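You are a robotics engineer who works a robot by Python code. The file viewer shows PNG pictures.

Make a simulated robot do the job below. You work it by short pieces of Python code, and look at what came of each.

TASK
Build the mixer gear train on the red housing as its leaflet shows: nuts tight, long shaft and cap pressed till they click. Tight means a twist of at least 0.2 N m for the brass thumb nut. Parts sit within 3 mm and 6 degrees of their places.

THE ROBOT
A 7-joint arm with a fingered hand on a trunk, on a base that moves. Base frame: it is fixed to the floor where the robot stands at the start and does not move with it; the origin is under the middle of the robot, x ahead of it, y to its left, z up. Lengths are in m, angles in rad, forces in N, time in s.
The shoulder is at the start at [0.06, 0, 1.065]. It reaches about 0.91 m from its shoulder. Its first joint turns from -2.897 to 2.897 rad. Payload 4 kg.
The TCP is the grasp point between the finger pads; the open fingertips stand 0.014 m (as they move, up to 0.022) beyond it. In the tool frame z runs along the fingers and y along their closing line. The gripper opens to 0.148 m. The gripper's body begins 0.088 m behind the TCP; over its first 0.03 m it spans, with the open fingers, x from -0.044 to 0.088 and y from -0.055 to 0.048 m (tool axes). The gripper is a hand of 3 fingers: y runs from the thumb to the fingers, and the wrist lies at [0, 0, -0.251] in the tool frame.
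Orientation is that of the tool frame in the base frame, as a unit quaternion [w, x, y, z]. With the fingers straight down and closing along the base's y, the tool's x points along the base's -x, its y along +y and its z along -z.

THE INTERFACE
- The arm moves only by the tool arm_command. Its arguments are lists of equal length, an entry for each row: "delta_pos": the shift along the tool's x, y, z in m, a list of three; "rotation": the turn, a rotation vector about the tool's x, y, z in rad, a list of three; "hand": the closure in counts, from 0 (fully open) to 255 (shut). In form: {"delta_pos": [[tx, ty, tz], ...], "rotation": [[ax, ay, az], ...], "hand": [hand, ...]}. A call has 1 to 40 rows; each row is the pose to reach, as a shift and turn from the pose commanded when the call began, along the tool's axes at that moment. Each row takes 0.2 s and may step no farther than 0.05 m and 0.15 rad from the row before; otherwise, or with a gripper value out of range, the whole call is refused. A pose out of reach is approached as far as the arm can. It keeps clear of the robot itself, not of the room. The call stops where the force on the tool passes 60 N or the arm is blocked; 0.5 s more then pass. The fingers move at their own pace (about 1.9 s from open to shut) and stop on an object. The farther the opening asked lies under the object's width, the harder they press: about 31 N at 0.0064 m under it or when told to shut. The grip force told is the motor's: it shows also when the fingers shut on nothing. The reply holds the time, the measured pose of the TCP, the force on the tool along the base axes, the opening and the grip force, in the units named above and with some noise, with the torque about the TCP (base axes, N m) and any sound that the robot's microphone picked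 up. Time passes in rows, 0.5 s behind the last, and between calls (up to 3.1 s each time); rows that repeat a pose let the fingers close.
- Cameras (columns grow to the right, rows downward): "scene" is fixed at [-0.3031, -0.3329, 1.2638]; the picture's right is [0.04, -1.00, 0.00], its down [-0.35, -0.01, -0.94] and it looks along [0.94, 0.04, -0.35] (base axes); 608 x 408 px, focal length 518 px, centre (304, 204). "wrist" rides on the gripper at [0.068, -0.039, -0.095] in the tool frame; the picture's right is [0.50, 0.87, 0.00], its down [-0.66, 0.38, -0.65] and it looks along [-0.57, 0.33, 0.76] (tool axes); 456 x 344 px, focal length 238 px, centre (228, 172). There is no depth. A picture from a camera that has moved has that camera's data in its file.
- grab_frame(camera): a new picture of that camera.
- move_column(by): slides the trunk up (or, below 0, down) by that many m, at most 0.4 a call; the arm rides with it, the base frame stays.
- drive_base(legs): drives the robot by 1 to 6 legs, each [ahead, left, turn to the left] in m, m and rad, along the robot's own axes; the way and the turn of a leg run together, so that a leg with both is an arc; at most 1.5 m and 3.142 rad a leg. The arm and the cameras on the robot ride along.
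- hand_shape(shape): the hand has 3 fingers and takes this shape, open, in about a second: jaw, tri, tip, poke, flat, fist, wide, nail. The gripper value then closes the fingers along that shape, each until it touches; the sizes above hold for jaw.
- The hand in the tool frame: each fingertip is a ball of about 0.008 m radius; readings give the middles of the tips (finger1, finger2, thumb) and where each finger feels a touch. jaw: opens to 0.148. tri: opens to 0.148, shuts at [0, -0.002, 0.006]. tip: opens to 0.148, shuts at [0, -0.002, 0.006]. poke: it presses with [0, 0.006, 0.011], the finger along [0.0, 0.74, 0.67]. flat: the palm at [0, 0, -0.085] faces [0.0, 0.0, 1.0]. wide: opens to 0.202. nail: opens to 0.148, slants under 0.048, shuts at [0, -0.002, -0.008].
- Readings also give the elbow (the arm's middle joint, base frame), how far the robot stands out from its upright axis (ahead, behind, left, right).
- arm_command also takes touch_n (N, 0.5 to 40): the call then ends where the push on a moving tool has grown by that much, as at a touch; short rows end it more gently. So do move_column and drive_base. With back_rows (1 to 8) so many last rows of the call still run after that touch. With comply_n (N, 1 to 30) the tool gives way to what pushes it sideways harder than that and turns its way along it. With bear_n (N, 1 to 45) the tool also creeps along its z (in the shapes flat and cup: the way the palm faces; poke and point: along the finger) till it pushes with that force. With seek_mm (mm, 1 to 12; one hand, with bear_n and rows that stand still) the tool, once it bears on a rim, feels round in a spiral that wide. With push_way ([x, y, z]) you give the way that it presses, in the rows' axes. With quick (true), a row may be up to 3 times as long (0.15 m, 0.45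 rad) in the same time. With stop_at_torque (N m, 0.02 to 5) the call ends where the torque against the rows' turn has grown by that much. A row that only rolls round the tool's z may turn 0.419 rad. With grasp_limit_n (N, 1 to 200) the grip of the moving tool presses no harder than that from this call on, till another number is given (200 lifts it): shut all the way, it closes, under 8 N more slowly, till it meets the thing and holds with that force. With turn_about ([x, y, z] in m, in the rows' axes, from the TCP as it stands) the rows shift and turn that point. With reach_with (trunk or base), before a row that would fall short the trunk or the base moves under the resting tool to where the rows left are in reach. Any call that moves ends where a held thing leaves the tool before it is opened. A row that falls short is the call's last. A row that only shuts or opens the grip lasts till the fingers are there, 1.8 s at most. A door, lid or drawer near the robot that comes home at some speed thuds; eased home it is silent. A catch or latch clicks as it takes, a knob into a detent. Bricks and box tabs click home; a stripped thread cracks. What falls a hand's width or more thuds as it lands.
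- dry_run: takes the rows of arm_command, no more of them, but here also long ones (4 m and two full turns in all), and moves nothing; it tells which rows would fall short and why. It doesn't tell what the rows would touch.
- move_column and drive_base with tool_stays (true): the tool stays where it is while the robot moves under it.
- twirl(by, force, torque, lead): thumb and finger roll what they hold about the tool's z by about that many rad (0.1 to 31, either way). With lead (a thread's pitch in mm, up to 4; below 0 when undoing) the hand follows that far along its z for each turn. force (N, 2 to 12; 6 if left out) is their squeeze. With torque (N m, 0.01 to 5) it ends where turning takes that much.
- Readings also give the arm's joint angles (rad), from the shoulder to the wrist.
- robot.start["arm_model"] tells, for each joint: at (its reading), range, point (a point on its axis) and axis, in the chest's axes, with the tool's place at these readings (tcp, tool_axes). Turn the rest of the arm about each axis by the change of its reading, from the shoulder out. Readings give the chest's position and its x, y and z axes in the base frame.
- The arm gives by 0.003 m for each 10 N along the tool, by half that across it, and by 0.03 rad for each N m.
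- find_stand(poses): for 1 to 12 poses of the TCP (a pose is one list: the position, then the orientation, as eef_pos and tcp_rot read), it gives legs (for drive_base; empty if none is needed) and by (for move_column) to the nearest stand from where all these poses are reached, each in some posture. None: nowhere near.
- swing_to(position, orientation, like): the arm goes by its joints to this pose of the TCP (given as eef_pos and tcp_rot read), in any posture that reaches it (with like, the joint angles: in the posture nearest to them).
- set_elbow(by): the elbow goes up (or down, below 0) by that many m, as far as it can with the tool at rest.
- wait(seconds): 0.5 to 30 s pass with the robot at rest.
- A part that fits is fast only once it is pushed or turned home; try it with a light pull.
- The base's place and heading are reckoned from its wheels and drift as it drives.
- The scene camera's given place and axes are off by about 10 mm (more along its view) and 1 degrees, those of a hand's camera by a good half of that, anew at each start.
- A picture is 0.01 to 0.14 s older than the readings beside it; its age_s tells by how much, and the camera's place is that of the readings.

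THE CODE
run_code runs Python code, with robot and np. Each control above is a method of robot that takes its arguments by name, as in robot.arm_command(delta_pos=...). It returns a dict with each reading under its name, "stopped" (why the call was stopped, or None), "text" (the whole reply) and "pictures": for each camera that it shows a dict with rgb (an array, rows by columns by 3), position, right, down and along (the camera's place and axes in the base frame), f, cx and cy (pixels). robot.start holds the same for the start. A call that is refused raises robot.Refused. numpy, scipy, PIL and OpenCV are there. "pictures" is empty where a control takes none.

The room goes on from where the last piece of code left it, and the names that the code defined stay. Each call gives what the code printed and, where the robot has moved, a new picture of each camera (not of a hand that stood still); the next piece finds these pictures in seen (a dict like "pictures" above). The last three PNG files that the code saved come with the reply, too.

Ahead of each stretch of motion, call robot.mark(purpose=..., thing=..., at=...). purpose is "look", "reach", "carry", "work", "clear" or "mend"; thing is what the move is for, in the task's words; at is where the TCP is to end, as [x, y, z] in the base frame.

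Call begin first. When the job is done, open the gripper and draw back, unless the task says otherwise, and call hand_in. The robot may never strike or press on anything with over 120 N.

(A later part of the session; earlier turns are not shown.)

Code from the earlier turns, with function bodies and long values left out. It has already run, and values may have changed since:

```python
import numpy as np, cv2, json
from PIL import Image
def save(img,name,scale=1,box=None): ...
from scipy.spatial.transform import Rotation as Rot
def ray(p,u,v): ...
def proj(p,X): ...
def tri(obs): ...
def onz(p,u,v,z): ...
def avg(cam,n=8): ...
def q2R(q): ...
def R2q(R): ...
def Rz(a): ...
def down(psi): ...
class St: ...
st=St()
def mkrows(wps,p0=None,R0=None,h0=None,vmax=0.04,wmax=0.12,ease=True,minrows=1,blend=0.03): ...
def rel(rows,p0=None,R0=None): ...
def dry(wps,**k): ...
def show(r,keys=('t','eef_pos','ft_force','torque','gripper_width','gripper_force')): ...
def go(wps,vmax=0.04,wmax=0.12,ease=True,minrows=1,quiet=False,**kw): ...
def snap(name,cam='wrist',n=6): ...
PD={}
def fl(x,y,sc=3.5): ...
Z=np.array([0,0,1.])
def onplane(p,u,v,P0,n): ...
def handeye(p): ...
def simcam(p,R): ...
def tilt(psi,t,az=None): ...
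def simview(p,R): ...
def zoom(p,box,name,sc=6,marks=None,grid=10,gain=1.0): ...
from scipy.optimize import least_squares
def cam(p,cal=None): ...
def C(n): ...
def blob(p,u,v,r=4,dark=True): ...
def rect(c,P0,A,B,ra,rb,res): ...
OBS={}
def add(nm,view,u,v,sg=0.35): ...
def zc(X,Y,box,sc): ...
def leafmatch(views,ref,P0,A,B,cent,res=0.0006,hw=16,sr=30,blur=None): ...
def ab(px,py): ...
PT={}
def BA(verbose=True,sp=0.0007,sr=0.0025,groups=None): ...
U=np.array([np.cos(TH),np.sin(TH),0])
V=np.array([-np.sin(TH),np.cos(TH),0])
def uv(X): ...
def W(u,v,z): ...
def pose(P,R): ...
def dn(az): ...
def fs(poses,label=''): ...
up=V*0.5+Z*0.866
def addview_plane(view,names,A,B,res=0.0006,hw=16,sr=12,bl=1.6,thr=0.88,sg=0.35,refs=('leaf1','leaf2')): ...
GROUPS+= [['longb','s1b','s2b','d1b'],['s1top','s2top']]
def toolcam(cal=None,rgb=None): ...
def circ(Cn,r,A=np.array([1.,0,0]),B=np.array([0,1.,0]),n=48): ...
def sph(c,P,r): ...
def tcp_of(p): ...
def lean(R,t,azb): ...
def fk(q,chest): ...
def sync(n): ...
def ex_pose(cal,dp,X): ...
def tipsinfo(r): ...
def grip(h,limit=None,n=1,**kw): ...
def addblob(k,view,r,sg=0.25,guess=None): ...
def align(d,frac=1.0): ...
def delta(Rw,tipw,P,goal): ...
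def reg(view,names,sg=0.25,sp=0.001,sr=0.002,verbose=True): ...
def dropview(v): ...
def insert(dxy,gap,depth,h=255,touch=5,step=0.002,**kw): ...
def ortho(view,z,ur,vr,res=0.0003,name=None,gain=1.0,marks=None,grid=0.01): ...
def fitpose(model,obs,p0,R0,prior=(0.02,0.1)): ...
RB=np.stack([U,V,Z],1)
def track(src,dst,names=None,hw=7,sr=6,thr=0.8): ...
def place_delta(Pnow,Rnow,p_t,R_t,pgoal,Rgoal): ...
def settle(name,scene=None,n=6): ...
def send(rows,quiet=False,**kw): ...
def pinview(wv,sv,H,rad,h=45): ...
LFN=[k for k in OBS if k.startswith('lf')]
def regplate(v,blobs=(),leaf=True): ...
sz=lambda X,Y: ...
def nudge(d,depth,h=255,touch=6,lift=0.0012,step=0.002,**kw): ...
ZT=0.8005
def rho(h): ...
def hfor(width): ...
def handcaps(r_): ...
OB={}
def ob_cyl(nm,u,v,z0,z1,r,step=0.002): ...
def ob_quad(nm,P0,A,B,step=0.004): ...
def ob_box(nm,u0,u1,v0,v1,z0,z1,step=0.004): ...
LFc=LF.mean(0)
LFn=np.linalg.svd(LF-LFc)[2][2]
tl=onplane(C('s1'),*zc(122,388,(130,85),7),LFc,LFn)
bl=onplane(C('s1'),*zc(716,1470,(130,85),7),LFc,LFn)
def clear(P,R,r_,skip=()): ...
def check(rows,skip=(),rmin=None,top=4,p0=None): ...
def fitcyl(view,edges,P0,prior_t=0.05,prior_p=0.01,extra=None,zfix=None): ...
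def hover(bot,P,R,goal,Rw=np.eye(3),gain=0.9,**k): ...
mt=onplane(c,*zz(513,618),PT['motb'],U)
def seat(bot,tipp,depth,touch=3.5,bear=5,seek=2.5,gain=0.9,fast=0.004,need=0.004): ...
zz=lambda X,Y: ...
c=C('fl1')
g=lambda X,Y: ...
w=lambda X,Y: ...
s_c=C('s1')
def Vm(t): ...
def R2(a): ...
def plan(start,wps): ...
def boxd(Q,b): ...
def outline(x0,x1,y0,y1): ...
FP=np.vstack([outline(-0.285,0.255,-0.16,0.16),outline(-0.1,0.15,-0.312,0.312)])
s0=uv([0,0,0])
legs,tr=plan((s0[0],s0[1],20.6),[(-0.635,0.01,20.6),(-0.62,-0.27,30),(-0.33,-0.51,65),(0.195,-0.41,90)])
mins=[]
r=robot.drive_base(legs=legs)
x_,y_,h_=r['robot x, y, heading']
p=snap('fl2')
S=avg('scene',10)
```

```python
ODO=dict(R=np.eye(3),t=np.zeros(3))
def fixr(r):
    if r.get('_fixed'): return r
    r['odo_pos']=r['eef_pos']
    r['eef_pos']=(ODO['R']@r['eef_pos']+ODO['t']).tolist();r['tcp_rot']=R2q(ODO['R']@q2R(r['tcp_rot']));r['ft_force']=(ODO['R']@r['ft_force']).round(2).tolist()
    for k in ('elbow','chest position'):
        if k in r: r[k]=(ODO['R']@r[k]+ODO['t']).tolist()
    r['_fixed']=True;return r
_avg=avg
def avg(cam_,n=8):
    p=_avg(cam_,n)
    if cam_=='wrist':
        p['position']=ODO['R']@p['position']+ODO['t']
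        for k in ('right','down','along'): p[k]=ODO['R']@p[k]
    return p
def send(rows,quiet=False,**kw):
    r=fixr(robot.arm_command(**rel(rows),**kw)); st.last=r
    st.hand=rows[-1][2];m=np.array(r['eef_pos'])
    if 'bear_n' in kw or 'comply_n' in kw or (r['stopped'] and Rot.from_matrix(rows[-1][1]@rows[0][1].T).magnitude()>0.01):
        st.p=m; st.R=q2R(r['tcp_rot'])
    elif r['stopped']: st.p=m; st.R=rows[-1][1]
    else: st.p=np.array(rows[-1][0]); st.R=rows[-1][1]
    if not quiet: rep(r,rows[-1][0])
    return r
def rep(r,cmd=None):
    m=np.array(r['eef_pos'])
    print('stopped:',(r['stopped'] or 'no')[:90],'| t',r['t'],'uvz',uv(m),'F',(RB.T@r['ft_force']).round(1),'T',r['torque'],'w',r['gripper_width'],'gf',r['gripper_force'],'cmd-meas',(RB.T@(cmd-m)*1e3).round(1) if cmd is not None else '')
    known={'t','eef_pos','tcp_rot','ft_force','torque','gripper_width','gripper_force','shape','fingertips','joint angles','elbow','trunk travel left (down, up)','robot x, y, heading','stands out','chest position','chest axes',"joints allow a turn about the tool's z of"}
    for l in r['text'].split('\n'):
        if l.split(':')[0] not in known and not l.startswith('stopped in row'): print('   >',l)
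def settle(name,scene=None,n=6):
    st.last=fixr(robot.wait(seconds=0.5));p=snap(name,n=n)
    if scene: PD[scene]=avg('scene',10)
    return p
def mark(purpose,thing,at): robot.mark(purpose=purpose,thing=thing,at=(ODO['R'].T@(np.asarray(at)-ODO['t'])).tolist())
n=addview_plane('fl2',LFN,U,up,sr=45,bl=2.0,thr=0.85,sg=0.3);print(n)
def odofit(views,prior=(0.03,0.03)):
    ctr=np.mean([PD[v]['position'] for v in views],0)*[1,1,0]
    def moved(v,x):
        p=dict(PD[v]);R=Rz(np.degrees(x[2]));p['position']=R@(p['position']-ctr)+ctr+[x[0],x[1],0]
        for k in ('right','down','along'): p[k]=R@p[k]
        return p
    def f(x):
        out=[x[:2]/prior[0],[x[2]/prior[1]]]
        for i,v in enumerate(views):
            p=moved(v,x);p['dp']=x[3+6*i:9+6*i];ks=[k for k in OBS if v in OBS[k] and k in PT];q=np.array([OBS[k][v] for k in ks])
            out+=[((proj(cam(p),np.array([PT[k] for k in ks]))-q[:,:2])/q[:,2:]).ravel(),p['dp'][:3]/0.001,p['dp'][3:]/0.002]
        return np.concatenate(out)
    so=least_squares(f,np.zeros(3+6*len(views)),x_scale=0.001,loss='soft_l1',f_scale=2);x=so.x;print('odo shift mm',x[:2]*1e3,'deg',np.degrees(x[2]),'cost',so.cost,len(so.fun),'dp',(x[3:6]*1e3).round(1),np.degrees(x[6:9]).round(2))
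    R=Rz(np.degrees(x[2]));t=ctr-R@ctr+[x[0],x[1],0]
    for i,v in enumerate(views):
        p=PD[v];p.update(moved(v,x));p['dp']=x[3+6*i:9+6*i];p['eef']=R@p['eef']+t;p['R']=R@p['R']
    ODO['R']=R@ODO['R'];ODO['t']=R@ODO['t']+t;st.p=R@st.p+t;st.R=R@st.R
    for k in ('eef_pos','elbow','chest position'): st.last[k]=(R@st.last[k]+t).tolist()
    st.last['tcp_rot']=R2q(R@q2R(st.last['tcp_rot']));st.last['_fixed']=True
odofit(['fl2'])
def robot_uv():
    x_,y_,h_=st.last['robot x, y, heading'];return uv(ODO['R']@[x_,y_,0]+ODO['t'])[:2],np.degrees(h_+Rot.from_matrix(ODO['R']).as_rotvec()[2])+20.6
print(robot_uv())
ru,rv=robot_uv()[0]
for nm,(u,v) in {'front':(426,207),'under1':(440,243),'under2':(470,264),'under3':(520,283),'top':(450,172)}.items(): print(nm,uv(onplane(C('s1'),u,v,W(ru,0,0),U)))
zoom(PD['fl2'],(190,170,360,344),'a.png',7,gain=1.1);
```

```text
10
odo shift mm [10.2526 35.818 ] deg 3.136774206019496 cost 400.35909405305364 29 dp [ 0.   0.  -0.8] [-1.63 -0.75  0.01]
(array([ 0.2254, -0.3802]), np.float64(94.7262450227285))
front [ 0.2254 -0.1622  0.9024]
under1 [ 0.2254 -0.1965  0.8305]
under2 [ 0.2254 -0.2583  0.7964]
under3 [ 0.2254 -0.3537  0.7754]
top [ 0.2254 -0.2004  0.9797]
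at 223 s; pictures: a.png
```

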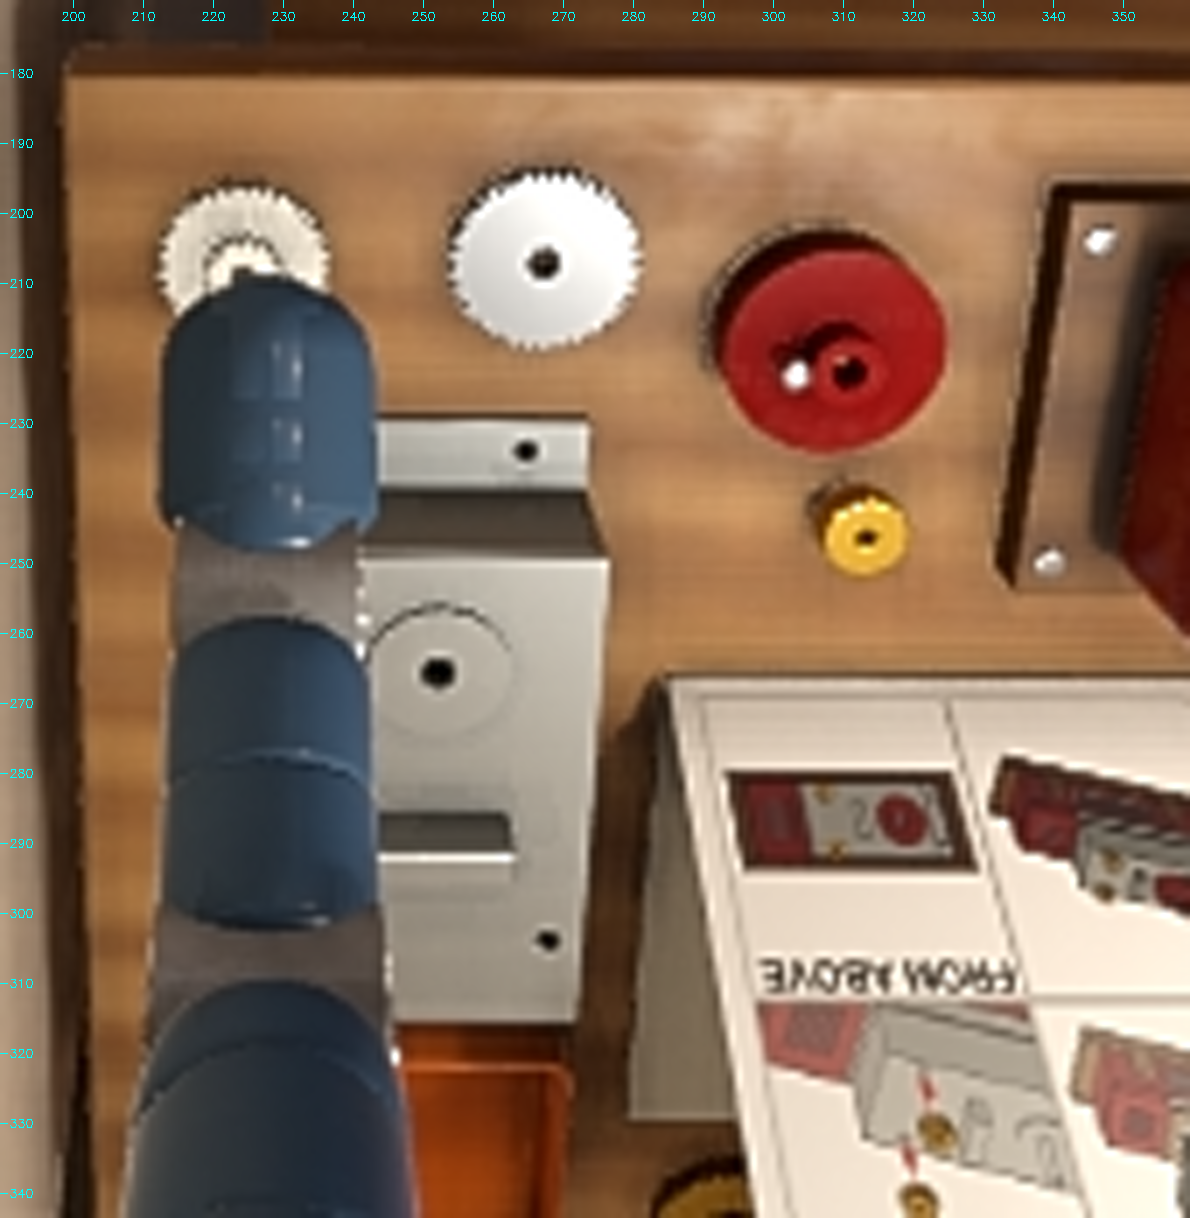

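```python
dropview('fl2');PD['fl2'].pop('dp',None)
zz=lambda X,Y: zc(X,Y,(190,170),7)
PT['leafBR']=bl+(tr_:=onplane(C('s1'),*zc(927,105,(130,85),7),LFc,LFn))-tl
PT['leafBR']=onplane(C('leaf2'),*fl(1190,1031),LFc,LFn);PT['leafg45']=onplane(C('leaf1'),*fl(1270,863),LFc,LFn);PT['leafg45m']=onplane(C('leaf2'),*fl(1011,868),LFc,LFn)
print(uv(PT['leafBR']),uv(PT['leafg45']))
add('leafBR','fl2',*zz(667,680),1.0);add('leafg45','fl2',*zz(946,701),1.0);add('leafg45m','fl2',*zz(1029,996),1.0)
PT['edge1']=W(0.0,0,0);
odofit(['fl2'],prior=(0.05,0.05));print(robot_uv())
for X in (100,600,1150): print('front edge',uv(onz(C('fl2'),*zz(X,76),ZT)))
print(addview_plane('fl2',LFN,U,up,sr=14,bl=2.0,thr=0.88,sg=0.3))
odofit(['fl2'],prior=(0.05,0.05));print(robot_uv());reg('fl2',None)
for X in (100,600,1150): print('front edge',uv(onz(C('fl2'),*zz(X,76),ZT)))
zoom(PD['t1'],(305,170,415,245),'a.png',12,gain=1.2);
```

```text
[0.3431 0.1069 0.8062] [0.2527 0.1105 0.8126]
odo shift mm [ -8.8951 -29.0595] deg -2.072052707882056 cost 0.9849033063984072 15 dp [-0.  -0.   0.1] [ 0.01  0.   -0.  ]
(array([ 0.2217, -0.4011]), np.float64(92.65419231484645))
front edge [ 0.5292 -0.093   0.8005]
front edge [ 0.3808 -0.0972  0.8005]
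front edge [ 0.2174 -0.1018  0.8005]
5
odo shift mm [-8.0943 -1.0149] deg -1.1007086429242008 cost 0.9876616252703911 25 dp [-0.  -0.  -0.1] [-0.01  0.01 -0.  ]
(array([ 0.2117, -0.3998]), np.float64(91.55348367192224))
reg fl2 [-0.57  0.14  0.65] [-0.07 -0.03 -0.04] res [0.06 0.07 0.23 0.1  0.13 0.49 0.3  0.78]
front edge [ 0.5251 -0.0981  0.8005]
front edge [ 0.3765 -0.0994  0.8005]
front edge [ 0.2131 -0.1008  0.8005]
at 223 s; pictures: a.png
```

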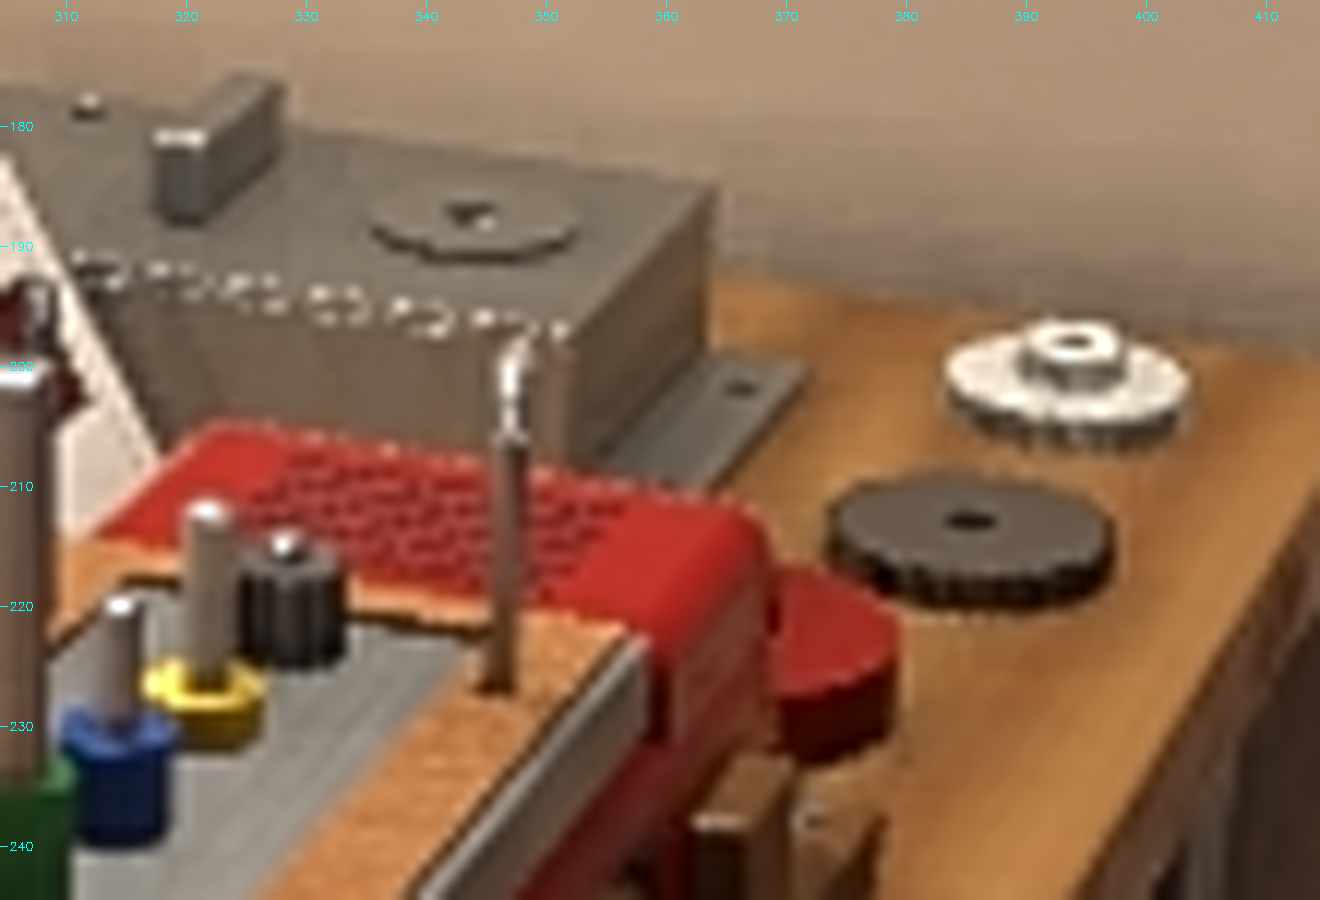

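```python
print('wall',uv(onz(C('fl2'),213.5,100,0)),uv(onz(C('fl2'),213.5,20,0)))
mark('reach','white gear',W(0.47,-0.14,1.157))
r=fixr(robot.drive_base(legs=[[0.084,0.002,0.0]]));st.last=r;rep(r);print(robot_uv())
st.p=np.array(r['eef_pos']);st.R=q2R(r['tcp_rot'])
p=settle('fl3','t2')
print(addview_plane('fl3',LFN,U,up,sr=14,bl=2.0,thr=0.88,sg=0.3))
c=C('fl3');zoom(p,(180,110,380,330),'a.png',5,gain=1.1,marks=[proj(c,PT[k]) for k in ['leafBR','leafg45']]);
```

```text
wall [ 0.5488 -0.2655  0.    ] [ 0.546  -0.6252  0.    ]
stopped: no | t 224.9 uvz [ 0.4732 -0.1433  1.1583] F [0.2 0.6 0.1] T [0.0, 0.01, -0.01] w 0.0893 gf 0.0 cmd-meas 
(array([ 0.2062, -0.3163]), np.float64(91.26700477435682))
8
at 225 s; pictures: scene, wrist, a.png
```

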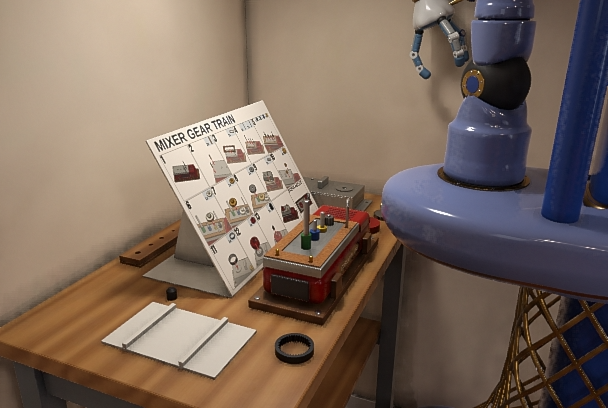

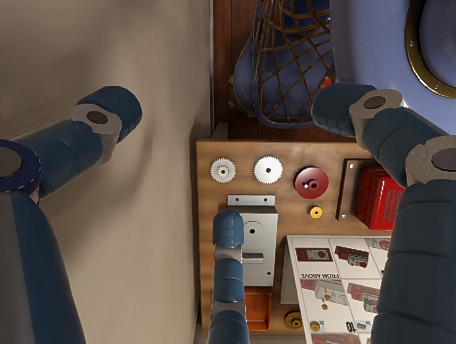

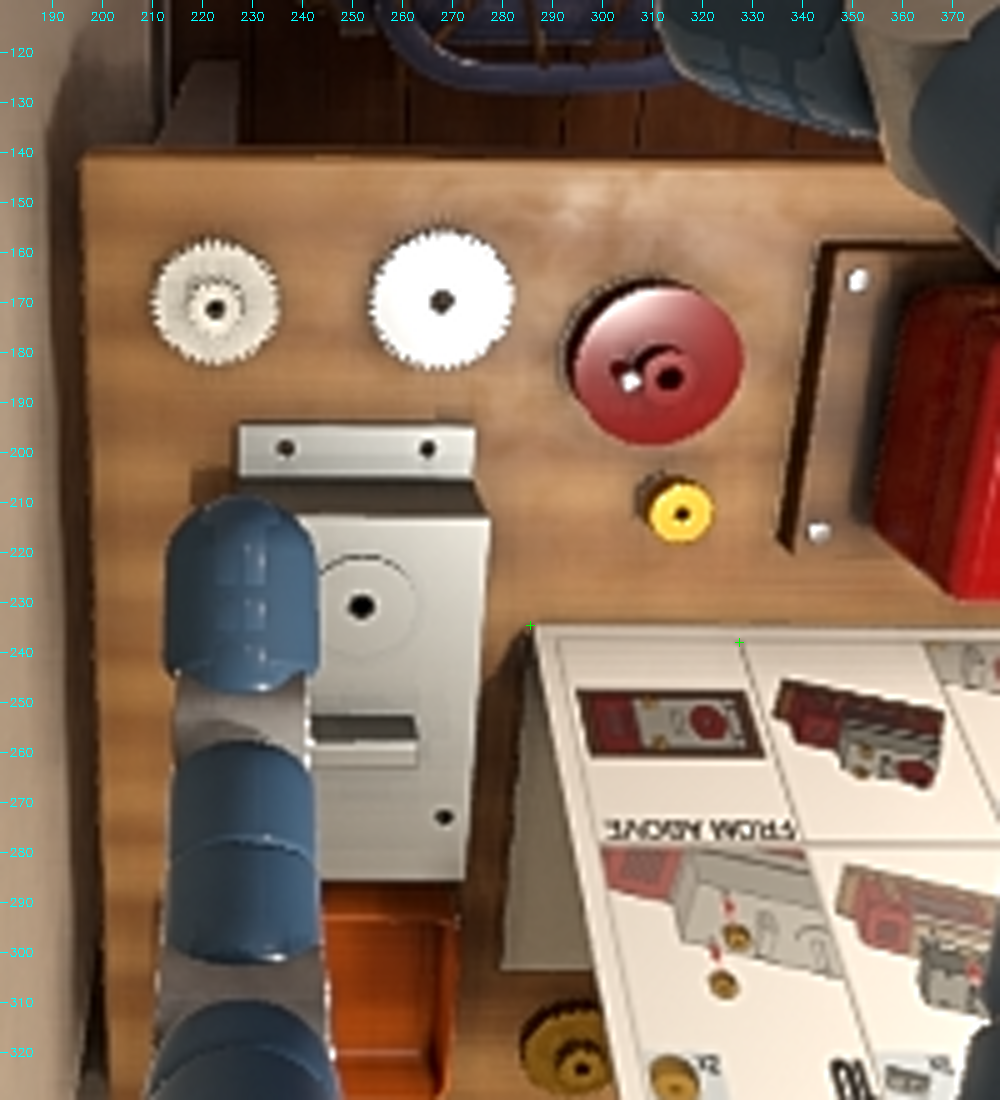

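```python
z3=lambda X,Y: zc(X,Y,(180,110),5);z2=lambda X,Y: zc(X,Y,(190,170),7);zs=lambda X,Y: zc(X,Y,(305,170),12)
add('leafBR','fl3',*z3(535,626),0.8);add('leafg45','fl3',*z3(742,643),0.8)
odofit(['fl3'],prior=(0.01,0.01))
for k,a3,a2,as_ in [('white',(216,308,3),None,(1075,342)),('grey',(441,301,3.5),(545,263,3.5),(971,521)),('covL',(361,606,3.5),(438,673,3.5),(470,214)),('covS1',(444,817,2.5),(549,940,2.5),None),('covD1',(427,448,2.5),(526,451,2.5),None),('covD2',(286,448,2.5),None,(741,389)),
                  ('hub',(669,377,3.5),(848,372,3.5),None),('nut1',(682,513,2),(866,538,2),None),('hubpin',(631,382,0),(795,375,0),None),('screw3',(857,279,0),(1099,241,0),None),('screw4',(819,531,0),(1049,560,0),None),('covC1',(490,518,0),(609,560,0),(566,333))]:
    for v,a,f in (('fl3',a3,z3),('fl2',a2,z2)):
        if a: add(k,v,*(blob(PD[v],*f(*a[:2]),a[2]) if a[2] else f(*a[:2])),0.25 if a[2] else 0.6)
    if as_: add(k,'s1',*zs(*as_),0.35)
add('nut1','leaf1',*blob(PD['leaf1'],40,42.5,4),0.5)
GROUPS+=[['covD1','covD2'],['covS1','covC1'],['screw1','screw3','screw4']]
for k in ('leafBR','leafg45','leafg45m'): OBS.pop(k)
def BAsub(views,sp=0.001,loose=(),names=None,fixed=()):
    """adjust only these wrist views and the listed points; everything else stays"""
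    names=[k for k in names if len(OBS[k])>=2]
    X0=np.array([tri([(C(v),*OBS[k][v][:2]) for v in OBS[k]])[0] for k in names])
    def f(x):
        X=dict(zip(names,x[6*len(views):].reshape(-1,3)));out=[];cams={}
        for i,v in enumerate(views):
            d=x[6*i:6*i+6];PD[v]['dp']=d;out.append(d/(np.array([0.005,0.005,0.001,0.002,0.002,0.01]) if v in loose else np.array([sp]*3+[0.002]*3)))
        for k in OBS:
            if k not in X and (k not in PT or not any(v in OBS[k] for v in views)): continue
            for v,(a,b,sg) in OBS[k].items():
                if k in X or v in views:
                    if v not in cams: cams[v]=C(v)
                    out.append((proj(cams[v],X.get(k,PT.get(k)))-[a,b])/sg)
        for g_ in GROUPS:
            if any(k in X for k in g_):
                zs_=np.array([X.get(k,PT.get(k))[2] for k in g_ if k in X or k in PT]);out.append((zs_-zs_.mean())/0.0002)
        return np.concatenate(out)
    so=least_squares(f,np.r_[np.concatenate([PD[v].get('dp',np.zeros(6)) for v in views]),X0.ravel()],x_scale=0.001,loss='soft_l1',f_scale=2.5);f(so.x)
    PT.update(dict(zip(names,so.x[6*len(views):].reshape(-1,3))));print('cost',round(so.cost,1),[(v,np.r_[PD[v]['dp'][:3]*1e3,np.degrees(PD[v]['dp'][3:])].round(2).tolist()) for v in views])
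FAR=['white','grey','covL','covS1','covD1','covD2','hub','nut1','hubpin','screw3','screw4','covC1']
BAsub(['fl2','fl3'],loose=('fl2','fl3'),names=FAR)
for k in FAR: print(k,uv(PT[k]))
odofit(['fl3'],prior=(0.01,0.01));print(robot_uv())
c=C('fl3')
for nm,(X,Y,z) in {'white rim':(280,302,0.808),'white pin':(246,305,0.816),'grey rim':(515,299,0.808),'hub rim':(745,362,0.82),'brass':(581,1068,0.816),'brass rim':(520,1050,0.808),'nut rim':(713,512,0.812),'bin':(455,925,0.83),'covback':(465,880,0.843),'rib1':(417,741,0.862),'rib2':(417,765,0.862),'rib0':(416,716,0.843),'edge':(83,153,0.8005)}.items(): print(nm,uv(onz(c,*z3(X,Y),z)))
```

```text
odo shift mm [ 0.8182 -1.1056] deg 0.11850517338603951 cost 1.441577830743224 29 dp [ 0.  -0.   0.1] [ 0.   -0.02  0.  ]
cost 2.8 [('fl2', [-0.7, -0.9, 0.21, 0.01, 0.01, -0.1]), ('fl3', [-0.84, -0.19, 0.14, 0.0, -0.02, -0.11])]
white [ 0.4824 -0.0408  0.8152]
grey [ 0.3912 -0.0427  0.8085]
covL [0.4228 0.0741 0.846 ]
covS1 [0.3833 0.177  0.8424]
covD1 [0.3928 0.0231 0.805 ]
covD2 [0.4527 0.023  0.805 ]
hub [ 0.3031 -0.0175  0.8291]
nut1 [0.2858 0.0479 0.8142]
hubpin [ 0.317  -0.0144  0.8244]
screw3 [ 0.2286 -0.0549  0.8159]
screw4 [0.2279 0.0544 0.8159]
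covC1 [0.3731 0.037  0.8424]
odo shift mm [-0.8584 -0.1981] deg -0.11062658059479998 cost 1.0787229832717546 49 dp [-0.  -0.   0.1] [ 0.   -0.03 -0.  ]
(array([ 0.2066, -0.3178]), np.float64(91.27488336714808))
white rim [ 0.4563 -0.0417  0.808 ]
white pin [ 0.4701 -0.0426  0.816 ]
grey rim [ 0.3614 -0.0437  0.808 ]
hub rim [ 0.2703 -0.0216  0.82  ]
brass [0.3022 0.3443 0.816 ]
brass rim [0.3304 0.3422 0.808 ]
nut rim [0.2717 0.048  0.812 ]
bin [0.3723 0.2456 0.83  ]
covback [0.3724 0.2092 0.843 ]
rib1 [0.4004 0.125  0.862 ]
rib2 [0.3998 0.1363 0.862 ]
rib0 [0.3979 0.1268 0.843 ]
edge [ 0.5352 -0.1003  0.8005]
at 225 s; pictures: none, as the robot has not moved
```

```python
for k in ['tray','rail1','rail2']: pass
ob_quad('endwall',W(0.556,-0.4,0.7),V*0.85,Z*0.8,0.01);ob_quad('backwall',W(-0.3,0.412,0.8),U*0.85,Z*0.7,0.01)
ob_box('cover',0.373,0.473,0.037,0.209,ZT,0.8424);ob_box('coverfl',0.373,0.473,0.013,0.037,ZT,0.805);ob_box('rib',0.398,0.448,0.126,0.136,0.8424,0.860,0.003);ob_box('bin',0.372,0.49,0.24,0.38,ZT,0.83)
ob_cyl('white',0.4824,-0.0408,ZT,0.808,0.026);ob_cyl('grey',0.3912,-0.0427,ZT,0.8085,0.030);ob_cyl('hub',0.303,-0.0175,ZT,0.82,0.033);ob_cyl('hubtop',0.303,-0.0175,ZT,0.83,0.017);ob_cyl('nut1',0.2858,0.0479,ZT,0.8142,0.014);ob_cyl('brass',0.302,0.344,ZT,0.808,0.028)
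ob_cyl('chest',0.2066-0.001,-0.3178+0.06,0.86,0.975,0.165,0.006)
WG=PT['white']*[1,1,0];RW=dn(60)
mark('reach','white gear',WG+Z*0.82)
rows=mkrows([(W(0.465,-0.06,1.02),lean(dn(65),-5,90),60),(W(0.468,-0.041,0.91),RW,10)],vmax=0.04)
check(rows);check([(W(0.468,-0.041,0.91),RW,0)]);d_=robot.dry_run(**rel(rows))['text'].split('\n')[0];print(d_)
assert d_.startswith('every')
r=send(rows);print('elbow',uv(r['elbow']))
r=fixr(robot.hand_shape(shape='nail'));st.last=r;st.hand=0;rep(r);tipsinfo(r)
r=go([(WG+Z*0.845,None,hfor(0.036))],vmax=0.012);tipsinfo(r)
p=settle('wg1','t3');tipsinfo(st.last);save(np.clip(p['rgb']*1.2,0,255),'a.png',2.5)
```

```text
clear mm: [('endwall', np.float64(18.3), 'thprox', 0)]
  clear mm: [('endwall', np.float64(36.9), 'thtip', 0)]
every row is in reach
stopped: no | t 227.7 uvz [ 0.4675 -0.0421  0.9085] F [ 1.3 -0.5 -0.7] T [0.02, 0.02, 0.04] w 0.1391 gf 0.1 cmd-meas [0.5 1.1 1.5]
elbow [ 0.3346 -0.1319  1.4418]
stopped: no | t 228.6 uvz [ 0.4672 -0.0419  0.9084] F [-0.9  0.1  0.3] T [0.0, -0.02, -0.01] w 0.1473 gf 0.0 cmd-meas 
   tips [[0.0709, 0.0413, 0.0065], [-0.0706, 0.0413, 0.0063], [0.0002, -0.0824, 0.0066]] mean mm [0.2 0.1 6.5]
stopped: no | t 230.4 uvz [ 0.4824 -0.0404  0.8438] F [-0.3  0.1 -0.2] T [0.03, 0.0, 0.0] w 0.05 gf 0.1 cmd-meas [ 0.  -0.5  1.2]
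   tips [[0.025, 0.0137, -0.0072], [-0.0251, 0.0137, -0.0067], [-0.0002, -0.0361, -0.0028]] mean mm [-0.1 -2.9 -5.6]
   tips [[0.0217, 0.013, -0.0089], [-0.0215, 0.0128, -0.0081], [0.0004, -0.0309, -0.007]] mean mm [ 0.2 -1.7 -8. ]
at 231 s; pictures: scene, wrist, a.png
```

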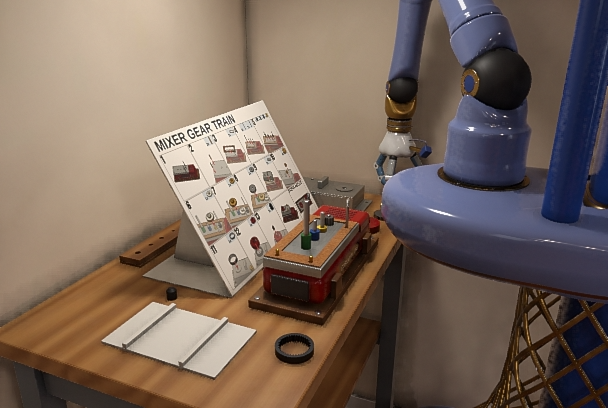

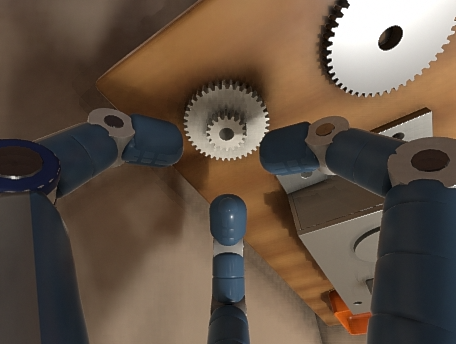

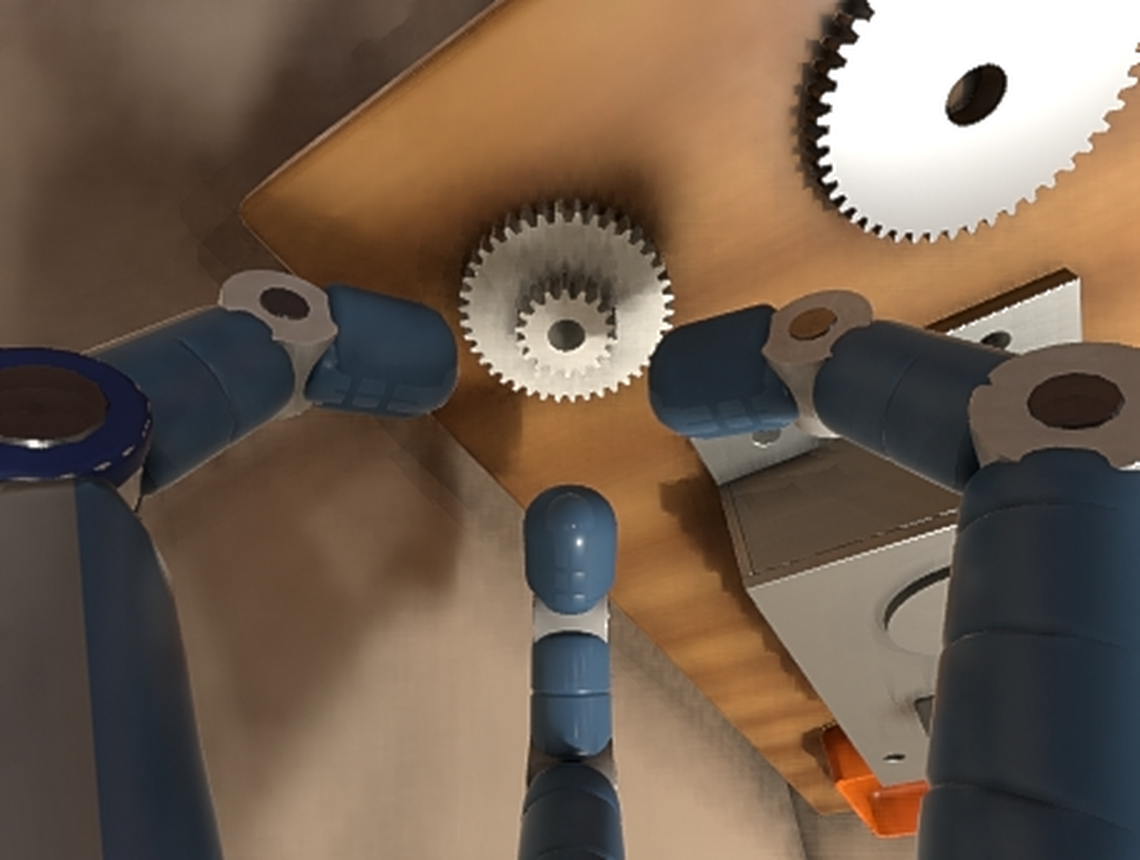

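```python
g=lambda X,Y: zc(X,Y,(0,0),2.5)
addblob('white','wg1',8,0.3,guess=g(566,335));add('grey','wg1',*g(977,95),0.6)
BAsub(['wg1'],names=['white','grey']);print(uv(PT['white']),uv(PT['grey']));sync('wg1');print('tcp',uv(st.p))
WG=PT['white']*[1,1,0]
mark('reach','white gear',WG+Z*0.81)
q_=st.p+(WG-st.p)*[0.9,0.9,0];h=hfor(0.032)
rows=[(q_*[1,1,0]+Z*z,st.R,h) for z in (0.836,0.828,0.822,0.818,0.815,0.8125,0.810,0.808,0.806)]
r=send(rows,touch_n=3);tipsinfo(r)
p=snap('wg2',n=3);zoom(p,(130,90,330,250),'a.png',4,gain=1.3);
```

```text
white wg1 [226.1 133.7] -> 226.64 133.14
cost 0.6 [('wg1', [-0.15, -0.23, 0.25, -0.0, 0.01, -0.0])]
[ 0.4822 -0.0408  0.8152] [ 0.3912 -0.0427  0.8083]
tcp [ 0.4829 -0.0398  0.8435]
stopped: stopped in row 9: the force on the tool changed by as much as was asked; the commanded pos | t 233.8 uvz [ 0.4808 -0.0414  0.8076] F [-0.1  0.2  1.1] T [-0.06, 0.0, 0.0] w 0.0311 gf 0.1 cmd-meas [ 1.5  0.7 -1.6]
   > touch: [-, -, [0.0, -0.0217, -0.0005]]
   tips [[0.0214, 0.0126, -0.0084], [-0.0194, 0.0122, -0.0081], [0.0002, -0.024, -0.0082]] mean mm [ 0.7  0.3 -8.2]
at 234 s; pictures: scene, wrist, a.png
```

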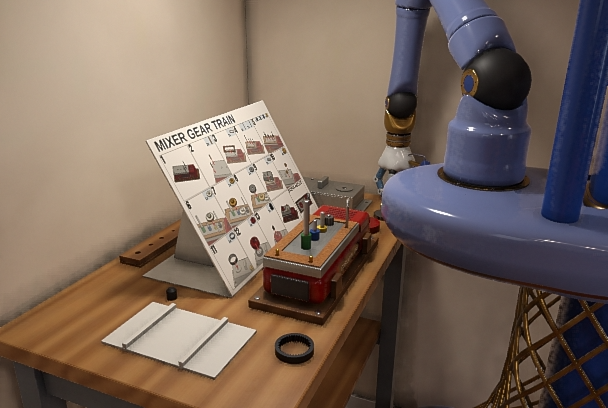

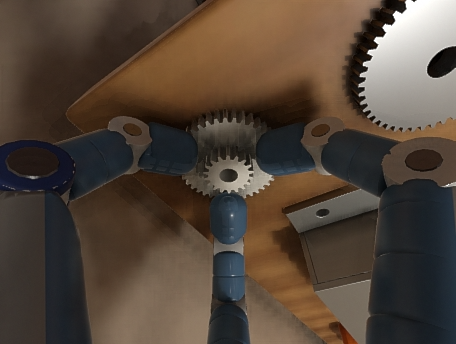

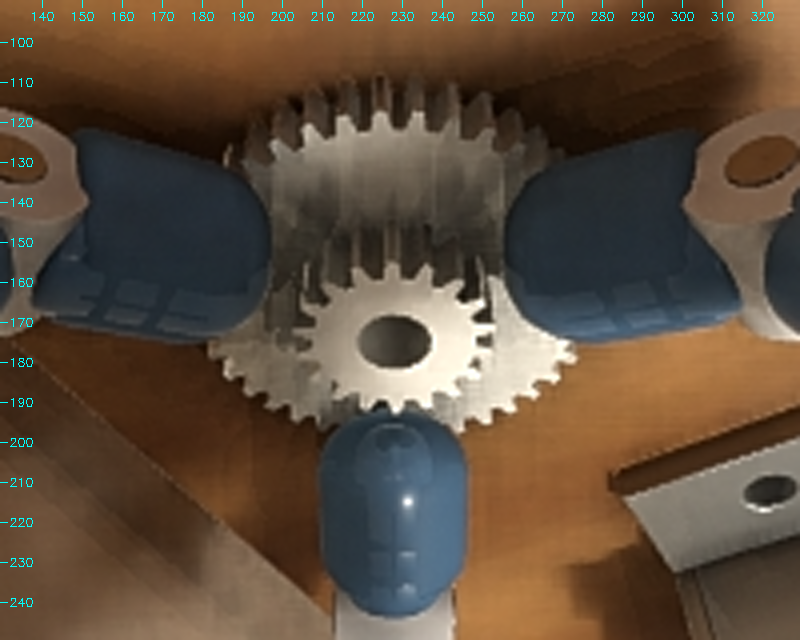

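```python
mark('reach','white gear',st.p)
Rkeep=st.R.copy()
r=send([(st.p,st.R,255)]*4,grasp_limit_n=6,bear_n=3);tipsinfo(r);st.R=Rkeep
p=snap('wg3',n=3);zoom(p,(130,90,330,250),'a.png',4,gain=1.3);
```

```text
stopped: no | t 235.9 uvz [ 0.4821 -0.0406  0.8063] F [ 0.1 -1.1  3. ] T [-0.03, 0.02, 0.04] w 0.0179 gf 6.0 cmd-meas [-1.3 -0.8  1.3]
   > mean force: [-0.02, -0.03, 2.29]
   > touch: [[0.0105, 0.0059, -0.0072], [-0.0079, 0.0045, -0.0078], [0.0008, -0.0121, -0.0064]]
   tips [[0.0135, 0.0078, -0.0088], [-0.013, 0.0075, -0.0087], [0.0004, -0.0161, -0.0091]] mean mm [ 0.3 -0.3 -8.9]
at 236 s; pictures: scene, wrist, a.png
```

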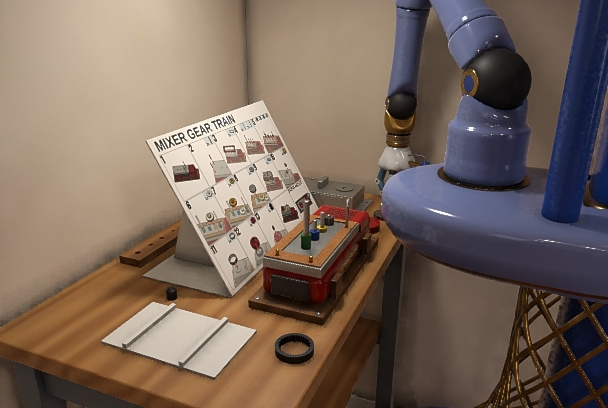

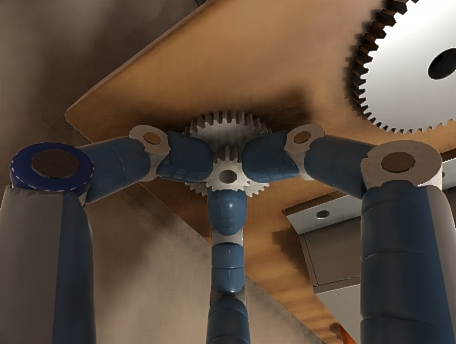

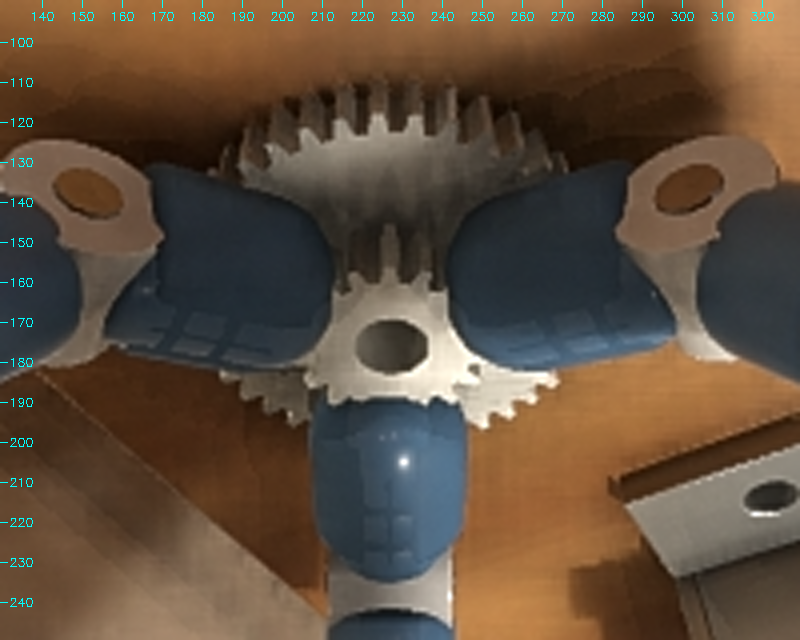

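```python
_handcaps=handcaps
st.shape='nail'
def handcaps(r_):
    caps=_handcaps(r_)
    if st.shape!='nail' or r_>0.045: return caps
    out=[c for c in caps if c[0][:2] not in ('f1','f2','th') or c[0].endswith('lobe')]
    for nm,a in [('f1',30),('f2',150),('th',270)]:
        e=np.array([np.cos(np.radians(a)),np.sin(np.radians(a)),0]);pt=lambda r,z:e*r+np.array([0,0,z])
        pj=pt(0.058+(r_-0.016)*0.7,-0.039)
        out+=[(nm+'tip',pt(r_+0.005,-0.0105),pt(r_+0.009,-0.011),0.0098),(nm+'mid',pt(r_+0.02,-0.012),pj,0.009),(nm+'prox',pj,pt(0.04,-0.089),0.0105)]
    return out
OB.pop('white')
mark('carry','white gear',W(0.075,0,0.898))
a=mkrows([(st.p+Z*0.024,None,255)],vmax=0.008,ease=False)
b=mkrows([(W(0.46,-0.03,0.90),None,255),(W(0.35,0.01,0.985),dn(70)),(W(0.2,0.02,1.0),dn(82)),(W(0.09,0.003,1.0),dn(90)),(W(0.075,0,0.992),None)],p0=a[-1][0],vmax=0.035)
m=check(a[1:]+b,rmin=0.016);d_=robot.dry_run(**rel(a+b))['text'].split('\n')[0];print(d_)
check([(W(0.075,0,z),dn(90),255) for z in (0.898,0.94)],rmin=0.016,skip=('sh3','yellow','housing'),top=6)
assert m>0.003 and d_.startswith('every')
r=send(a+b)
p=settle('wg4','t4');regplate('wg4');c=C('wg4')
zoom(p,(100,20,340,230),'a.png',5,marks=[proj(c,PT[k]) for k in ['sh3top','sh2top','shLtop','studRt']]+[proj(c,mt)],gain=1.1);
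```

```text
clear mm: [('grey', np.float64(24.2), 'f1mid', 0), ('endwall', np.float64(33.0), 'palm', 0), ('coverfl', np.float64(34.3), 'f2mid', 0), ('cover', np.float64(38.7), 'f2prox', 0)]
every row is in reach
  clear mm: [('pinion', np.float64(2.6), 'thtip', 0), ('blue', np.float64(4.9), 'f1tip', 0), ('motor', np.float64(6.3), 'thtip', 0), ('sh2', np.float64(6.3), 'f1mid', 0), ('studF', np.float64(8.6), 'thmid', 1), ('studR', np.float64(14.8), 'f2mid', 1)]
stopped: no | t 240.4 uvz [ 0.0739 -0.0013  0.9918] F [0.1 0.3 0. ] T [-0.02, 0.01, 0.03] w 0.0168 gf 6.2 cmd-meas [1.1 1.3 0.2]
   > touch: [[0.0094, 0.0052, -0.0078], [-0.0077, 0.004, -0.0077], [0.0013, -0.0103, -0.0093]]
leaf pts 14
reg wg4 [ 1.11  0.3  -0.17] [ 0.03  0.   -0.1 ] res [0.12 0.07 0.11 0.11 0.15 0.12 0.04 0.15 0.08 0.1  0.15 0.22 0.04 0.17]
at 241 s; pictures: scene, wrist, a.png
```

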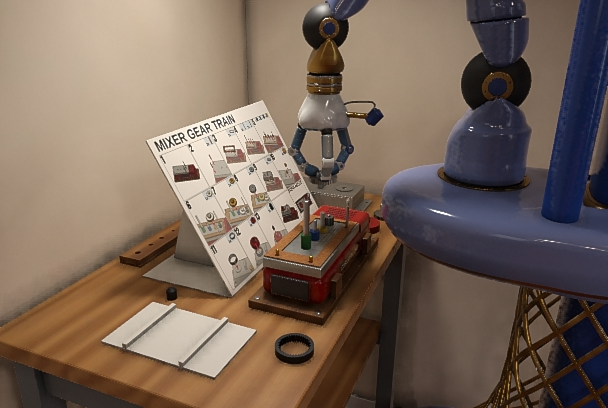

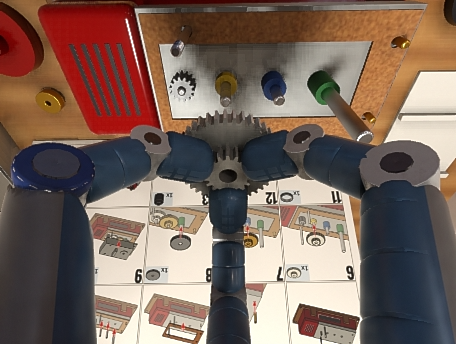

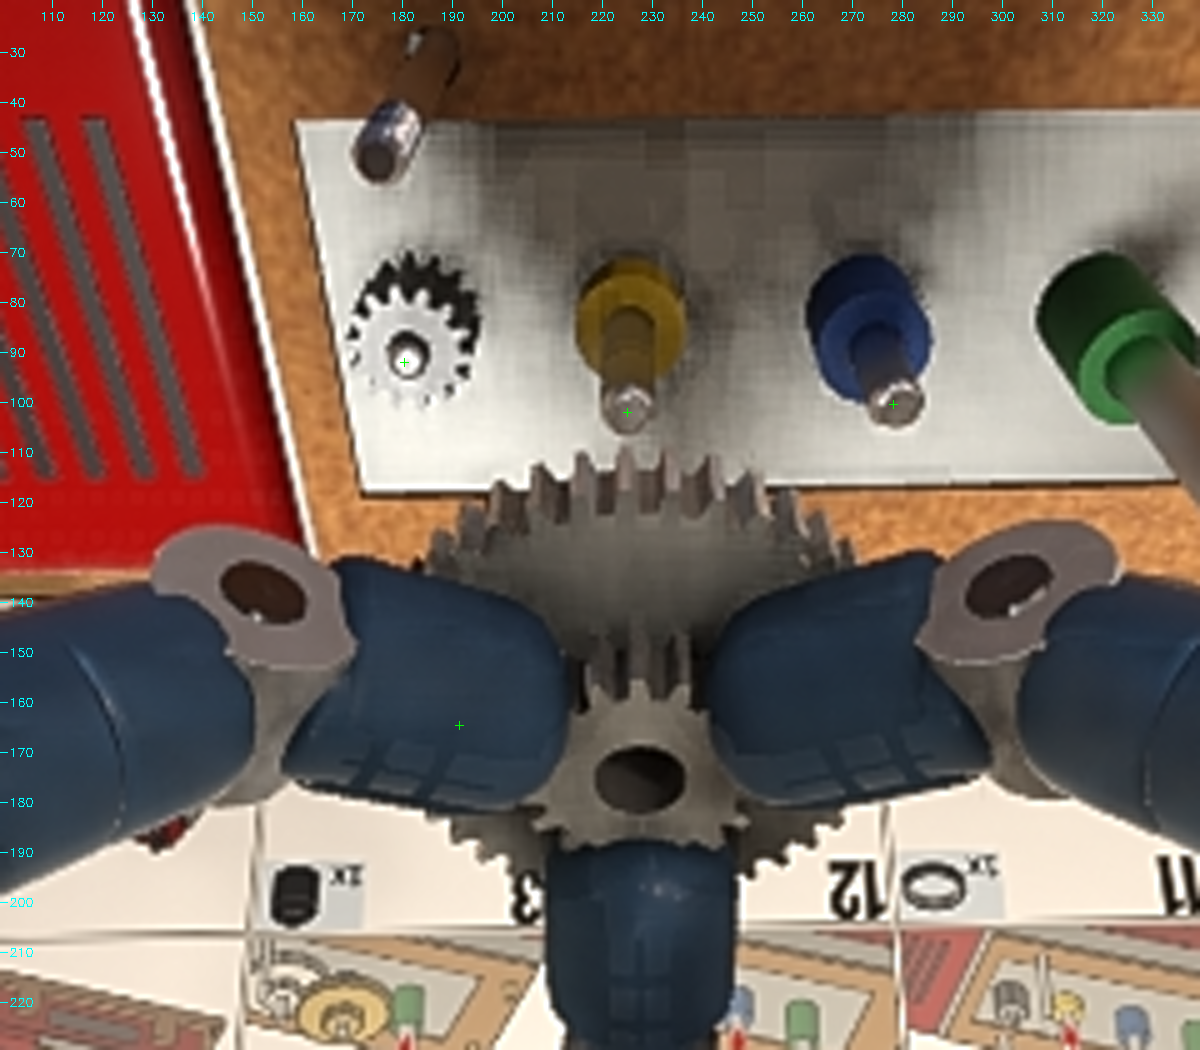

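```python
zz=lambda X,Y: zc(X,Y,(100,20),5)
P,R=tcp_of(PD['wg4']);c=C('wg4')
t3=onz(c,*zz(627,411),0.921);t2=onz(c,*zz(896,405),0.921);PT['sh3top']=t3;PT['sh2top']=t2
PT['studFt']=onz(c,*zz(375,160),0.943);print('t3',uv(t3),'t2',uv(t2),'studF top',uv(PT['studFt']),'tcp',uv(P))
top,ax=fitcyl('wg4',[(0,0.0044,[zz(595,779),zz(685,779),zz(640,745),zz(640,813)]),(0.0075,0.0262,[zz(627,503),zz(710,506),zz(540,510),zz(835,852),zz(457,845)]),(0.015,0.0262,[zz(628,445),zz(712,455),zz(540,463)])],P+Z*0.0085,zfix=(P[2]+0.0085,0.0007),prior_t=0.02)
bot=top-ax*0.015;print('bot',uv(bot))
r=hover(bot,P,R,t3+Z*0.003)
p=settle('wg5');regplate('wg5');P2,R2=tcp_of(p);bot=P2+R2@st.part_t;print('bot',uv(bot),'tip',uv(t3))
```

```text
t3 [0.0754 0.0001 0.921 ] t2 [ 0.037  -0.0002  0.921 ] studF top [ 0.1017 -0.039   0.943 ] tcp [0.0747 0.0012 0.9908]
fit: top [0.0742 0.0004 0.9995] axis tilt deg (u,v) [2.4 2.4] rms px 0.76 sd mm [0.1 0.2 0.3] deg [0.4 0.4]
bot [ 0.0736 -0.0002  0.9845]
stopped: no | t 243.0 uvz [ 0.0758 -0.0013  0.9319] F [0.9 0.7 0.3] T [0.0, -0.01, 0.01] w 0.0171 gf 4.3 cmd-meas [ 0.8  1.5 -0.4]
   > touch: [[0.0097, 0.004, -0.0076], [-0.0079, 0.0036, -0.0079], [0.0008, -0.0116, -0.0092]]
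leaf pts 9
reg wg5 [ 0.1   1.13 -0.43] [-0.01 -0.03 -0.09] res [0.11 0.18 0.1  0.06 0.11 0.08 0.08 0.17 0.1 ]
bot [ 0.0772 -0.0005  0.9245] tip [0.0754 0.0001 0.921 ]
at 243 s; pictures: scene, wrist
```

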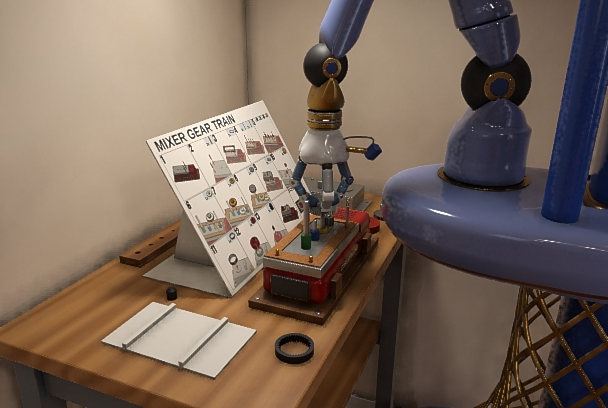

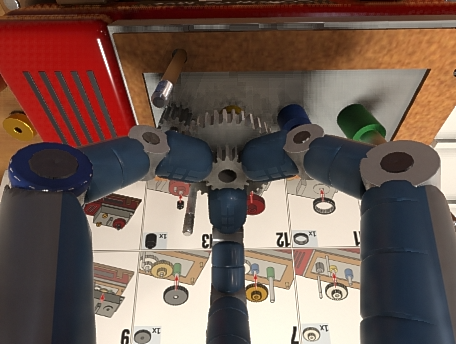

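```python
bot=bot+U*0.0003+V*0.0003
Rkeep=st.R.copy()
r,s_=seat(bot,t3,0.029,gain=0.85,bear=4)
p=snap('wg6',n=3);PD['t5']=avg('scene',6)
a=zoom(p,(120,80,340,240),None,3,gain=1.4);b=zoom(PD['t5'],(280,180,360,260),None,6,gain=1.3);Image.fromarray(np.hstack([a,b])).save('a.png')
```

```text
stopped: stopped in row 14: the force on the tool changed by as much as was asked; the commanded po | t 246.8 uvz [0.0745 0.0009 0.8991] F [ 0.7 -0.6  1.5] T [-0.02, 0.02, -0.02] w 0.0178 gf 5.5 cmd-meas [ 0.2 -0.4 -3.1]
   > touch: [[0.0099, 0.0059, -0.0081], [-0.0078, 0.0037, -0.0091], [0.0012, -0.0115, -0.0069]]
  past tip mm 28.9
at 247 s; pictures: scene, wrist, a.png
```

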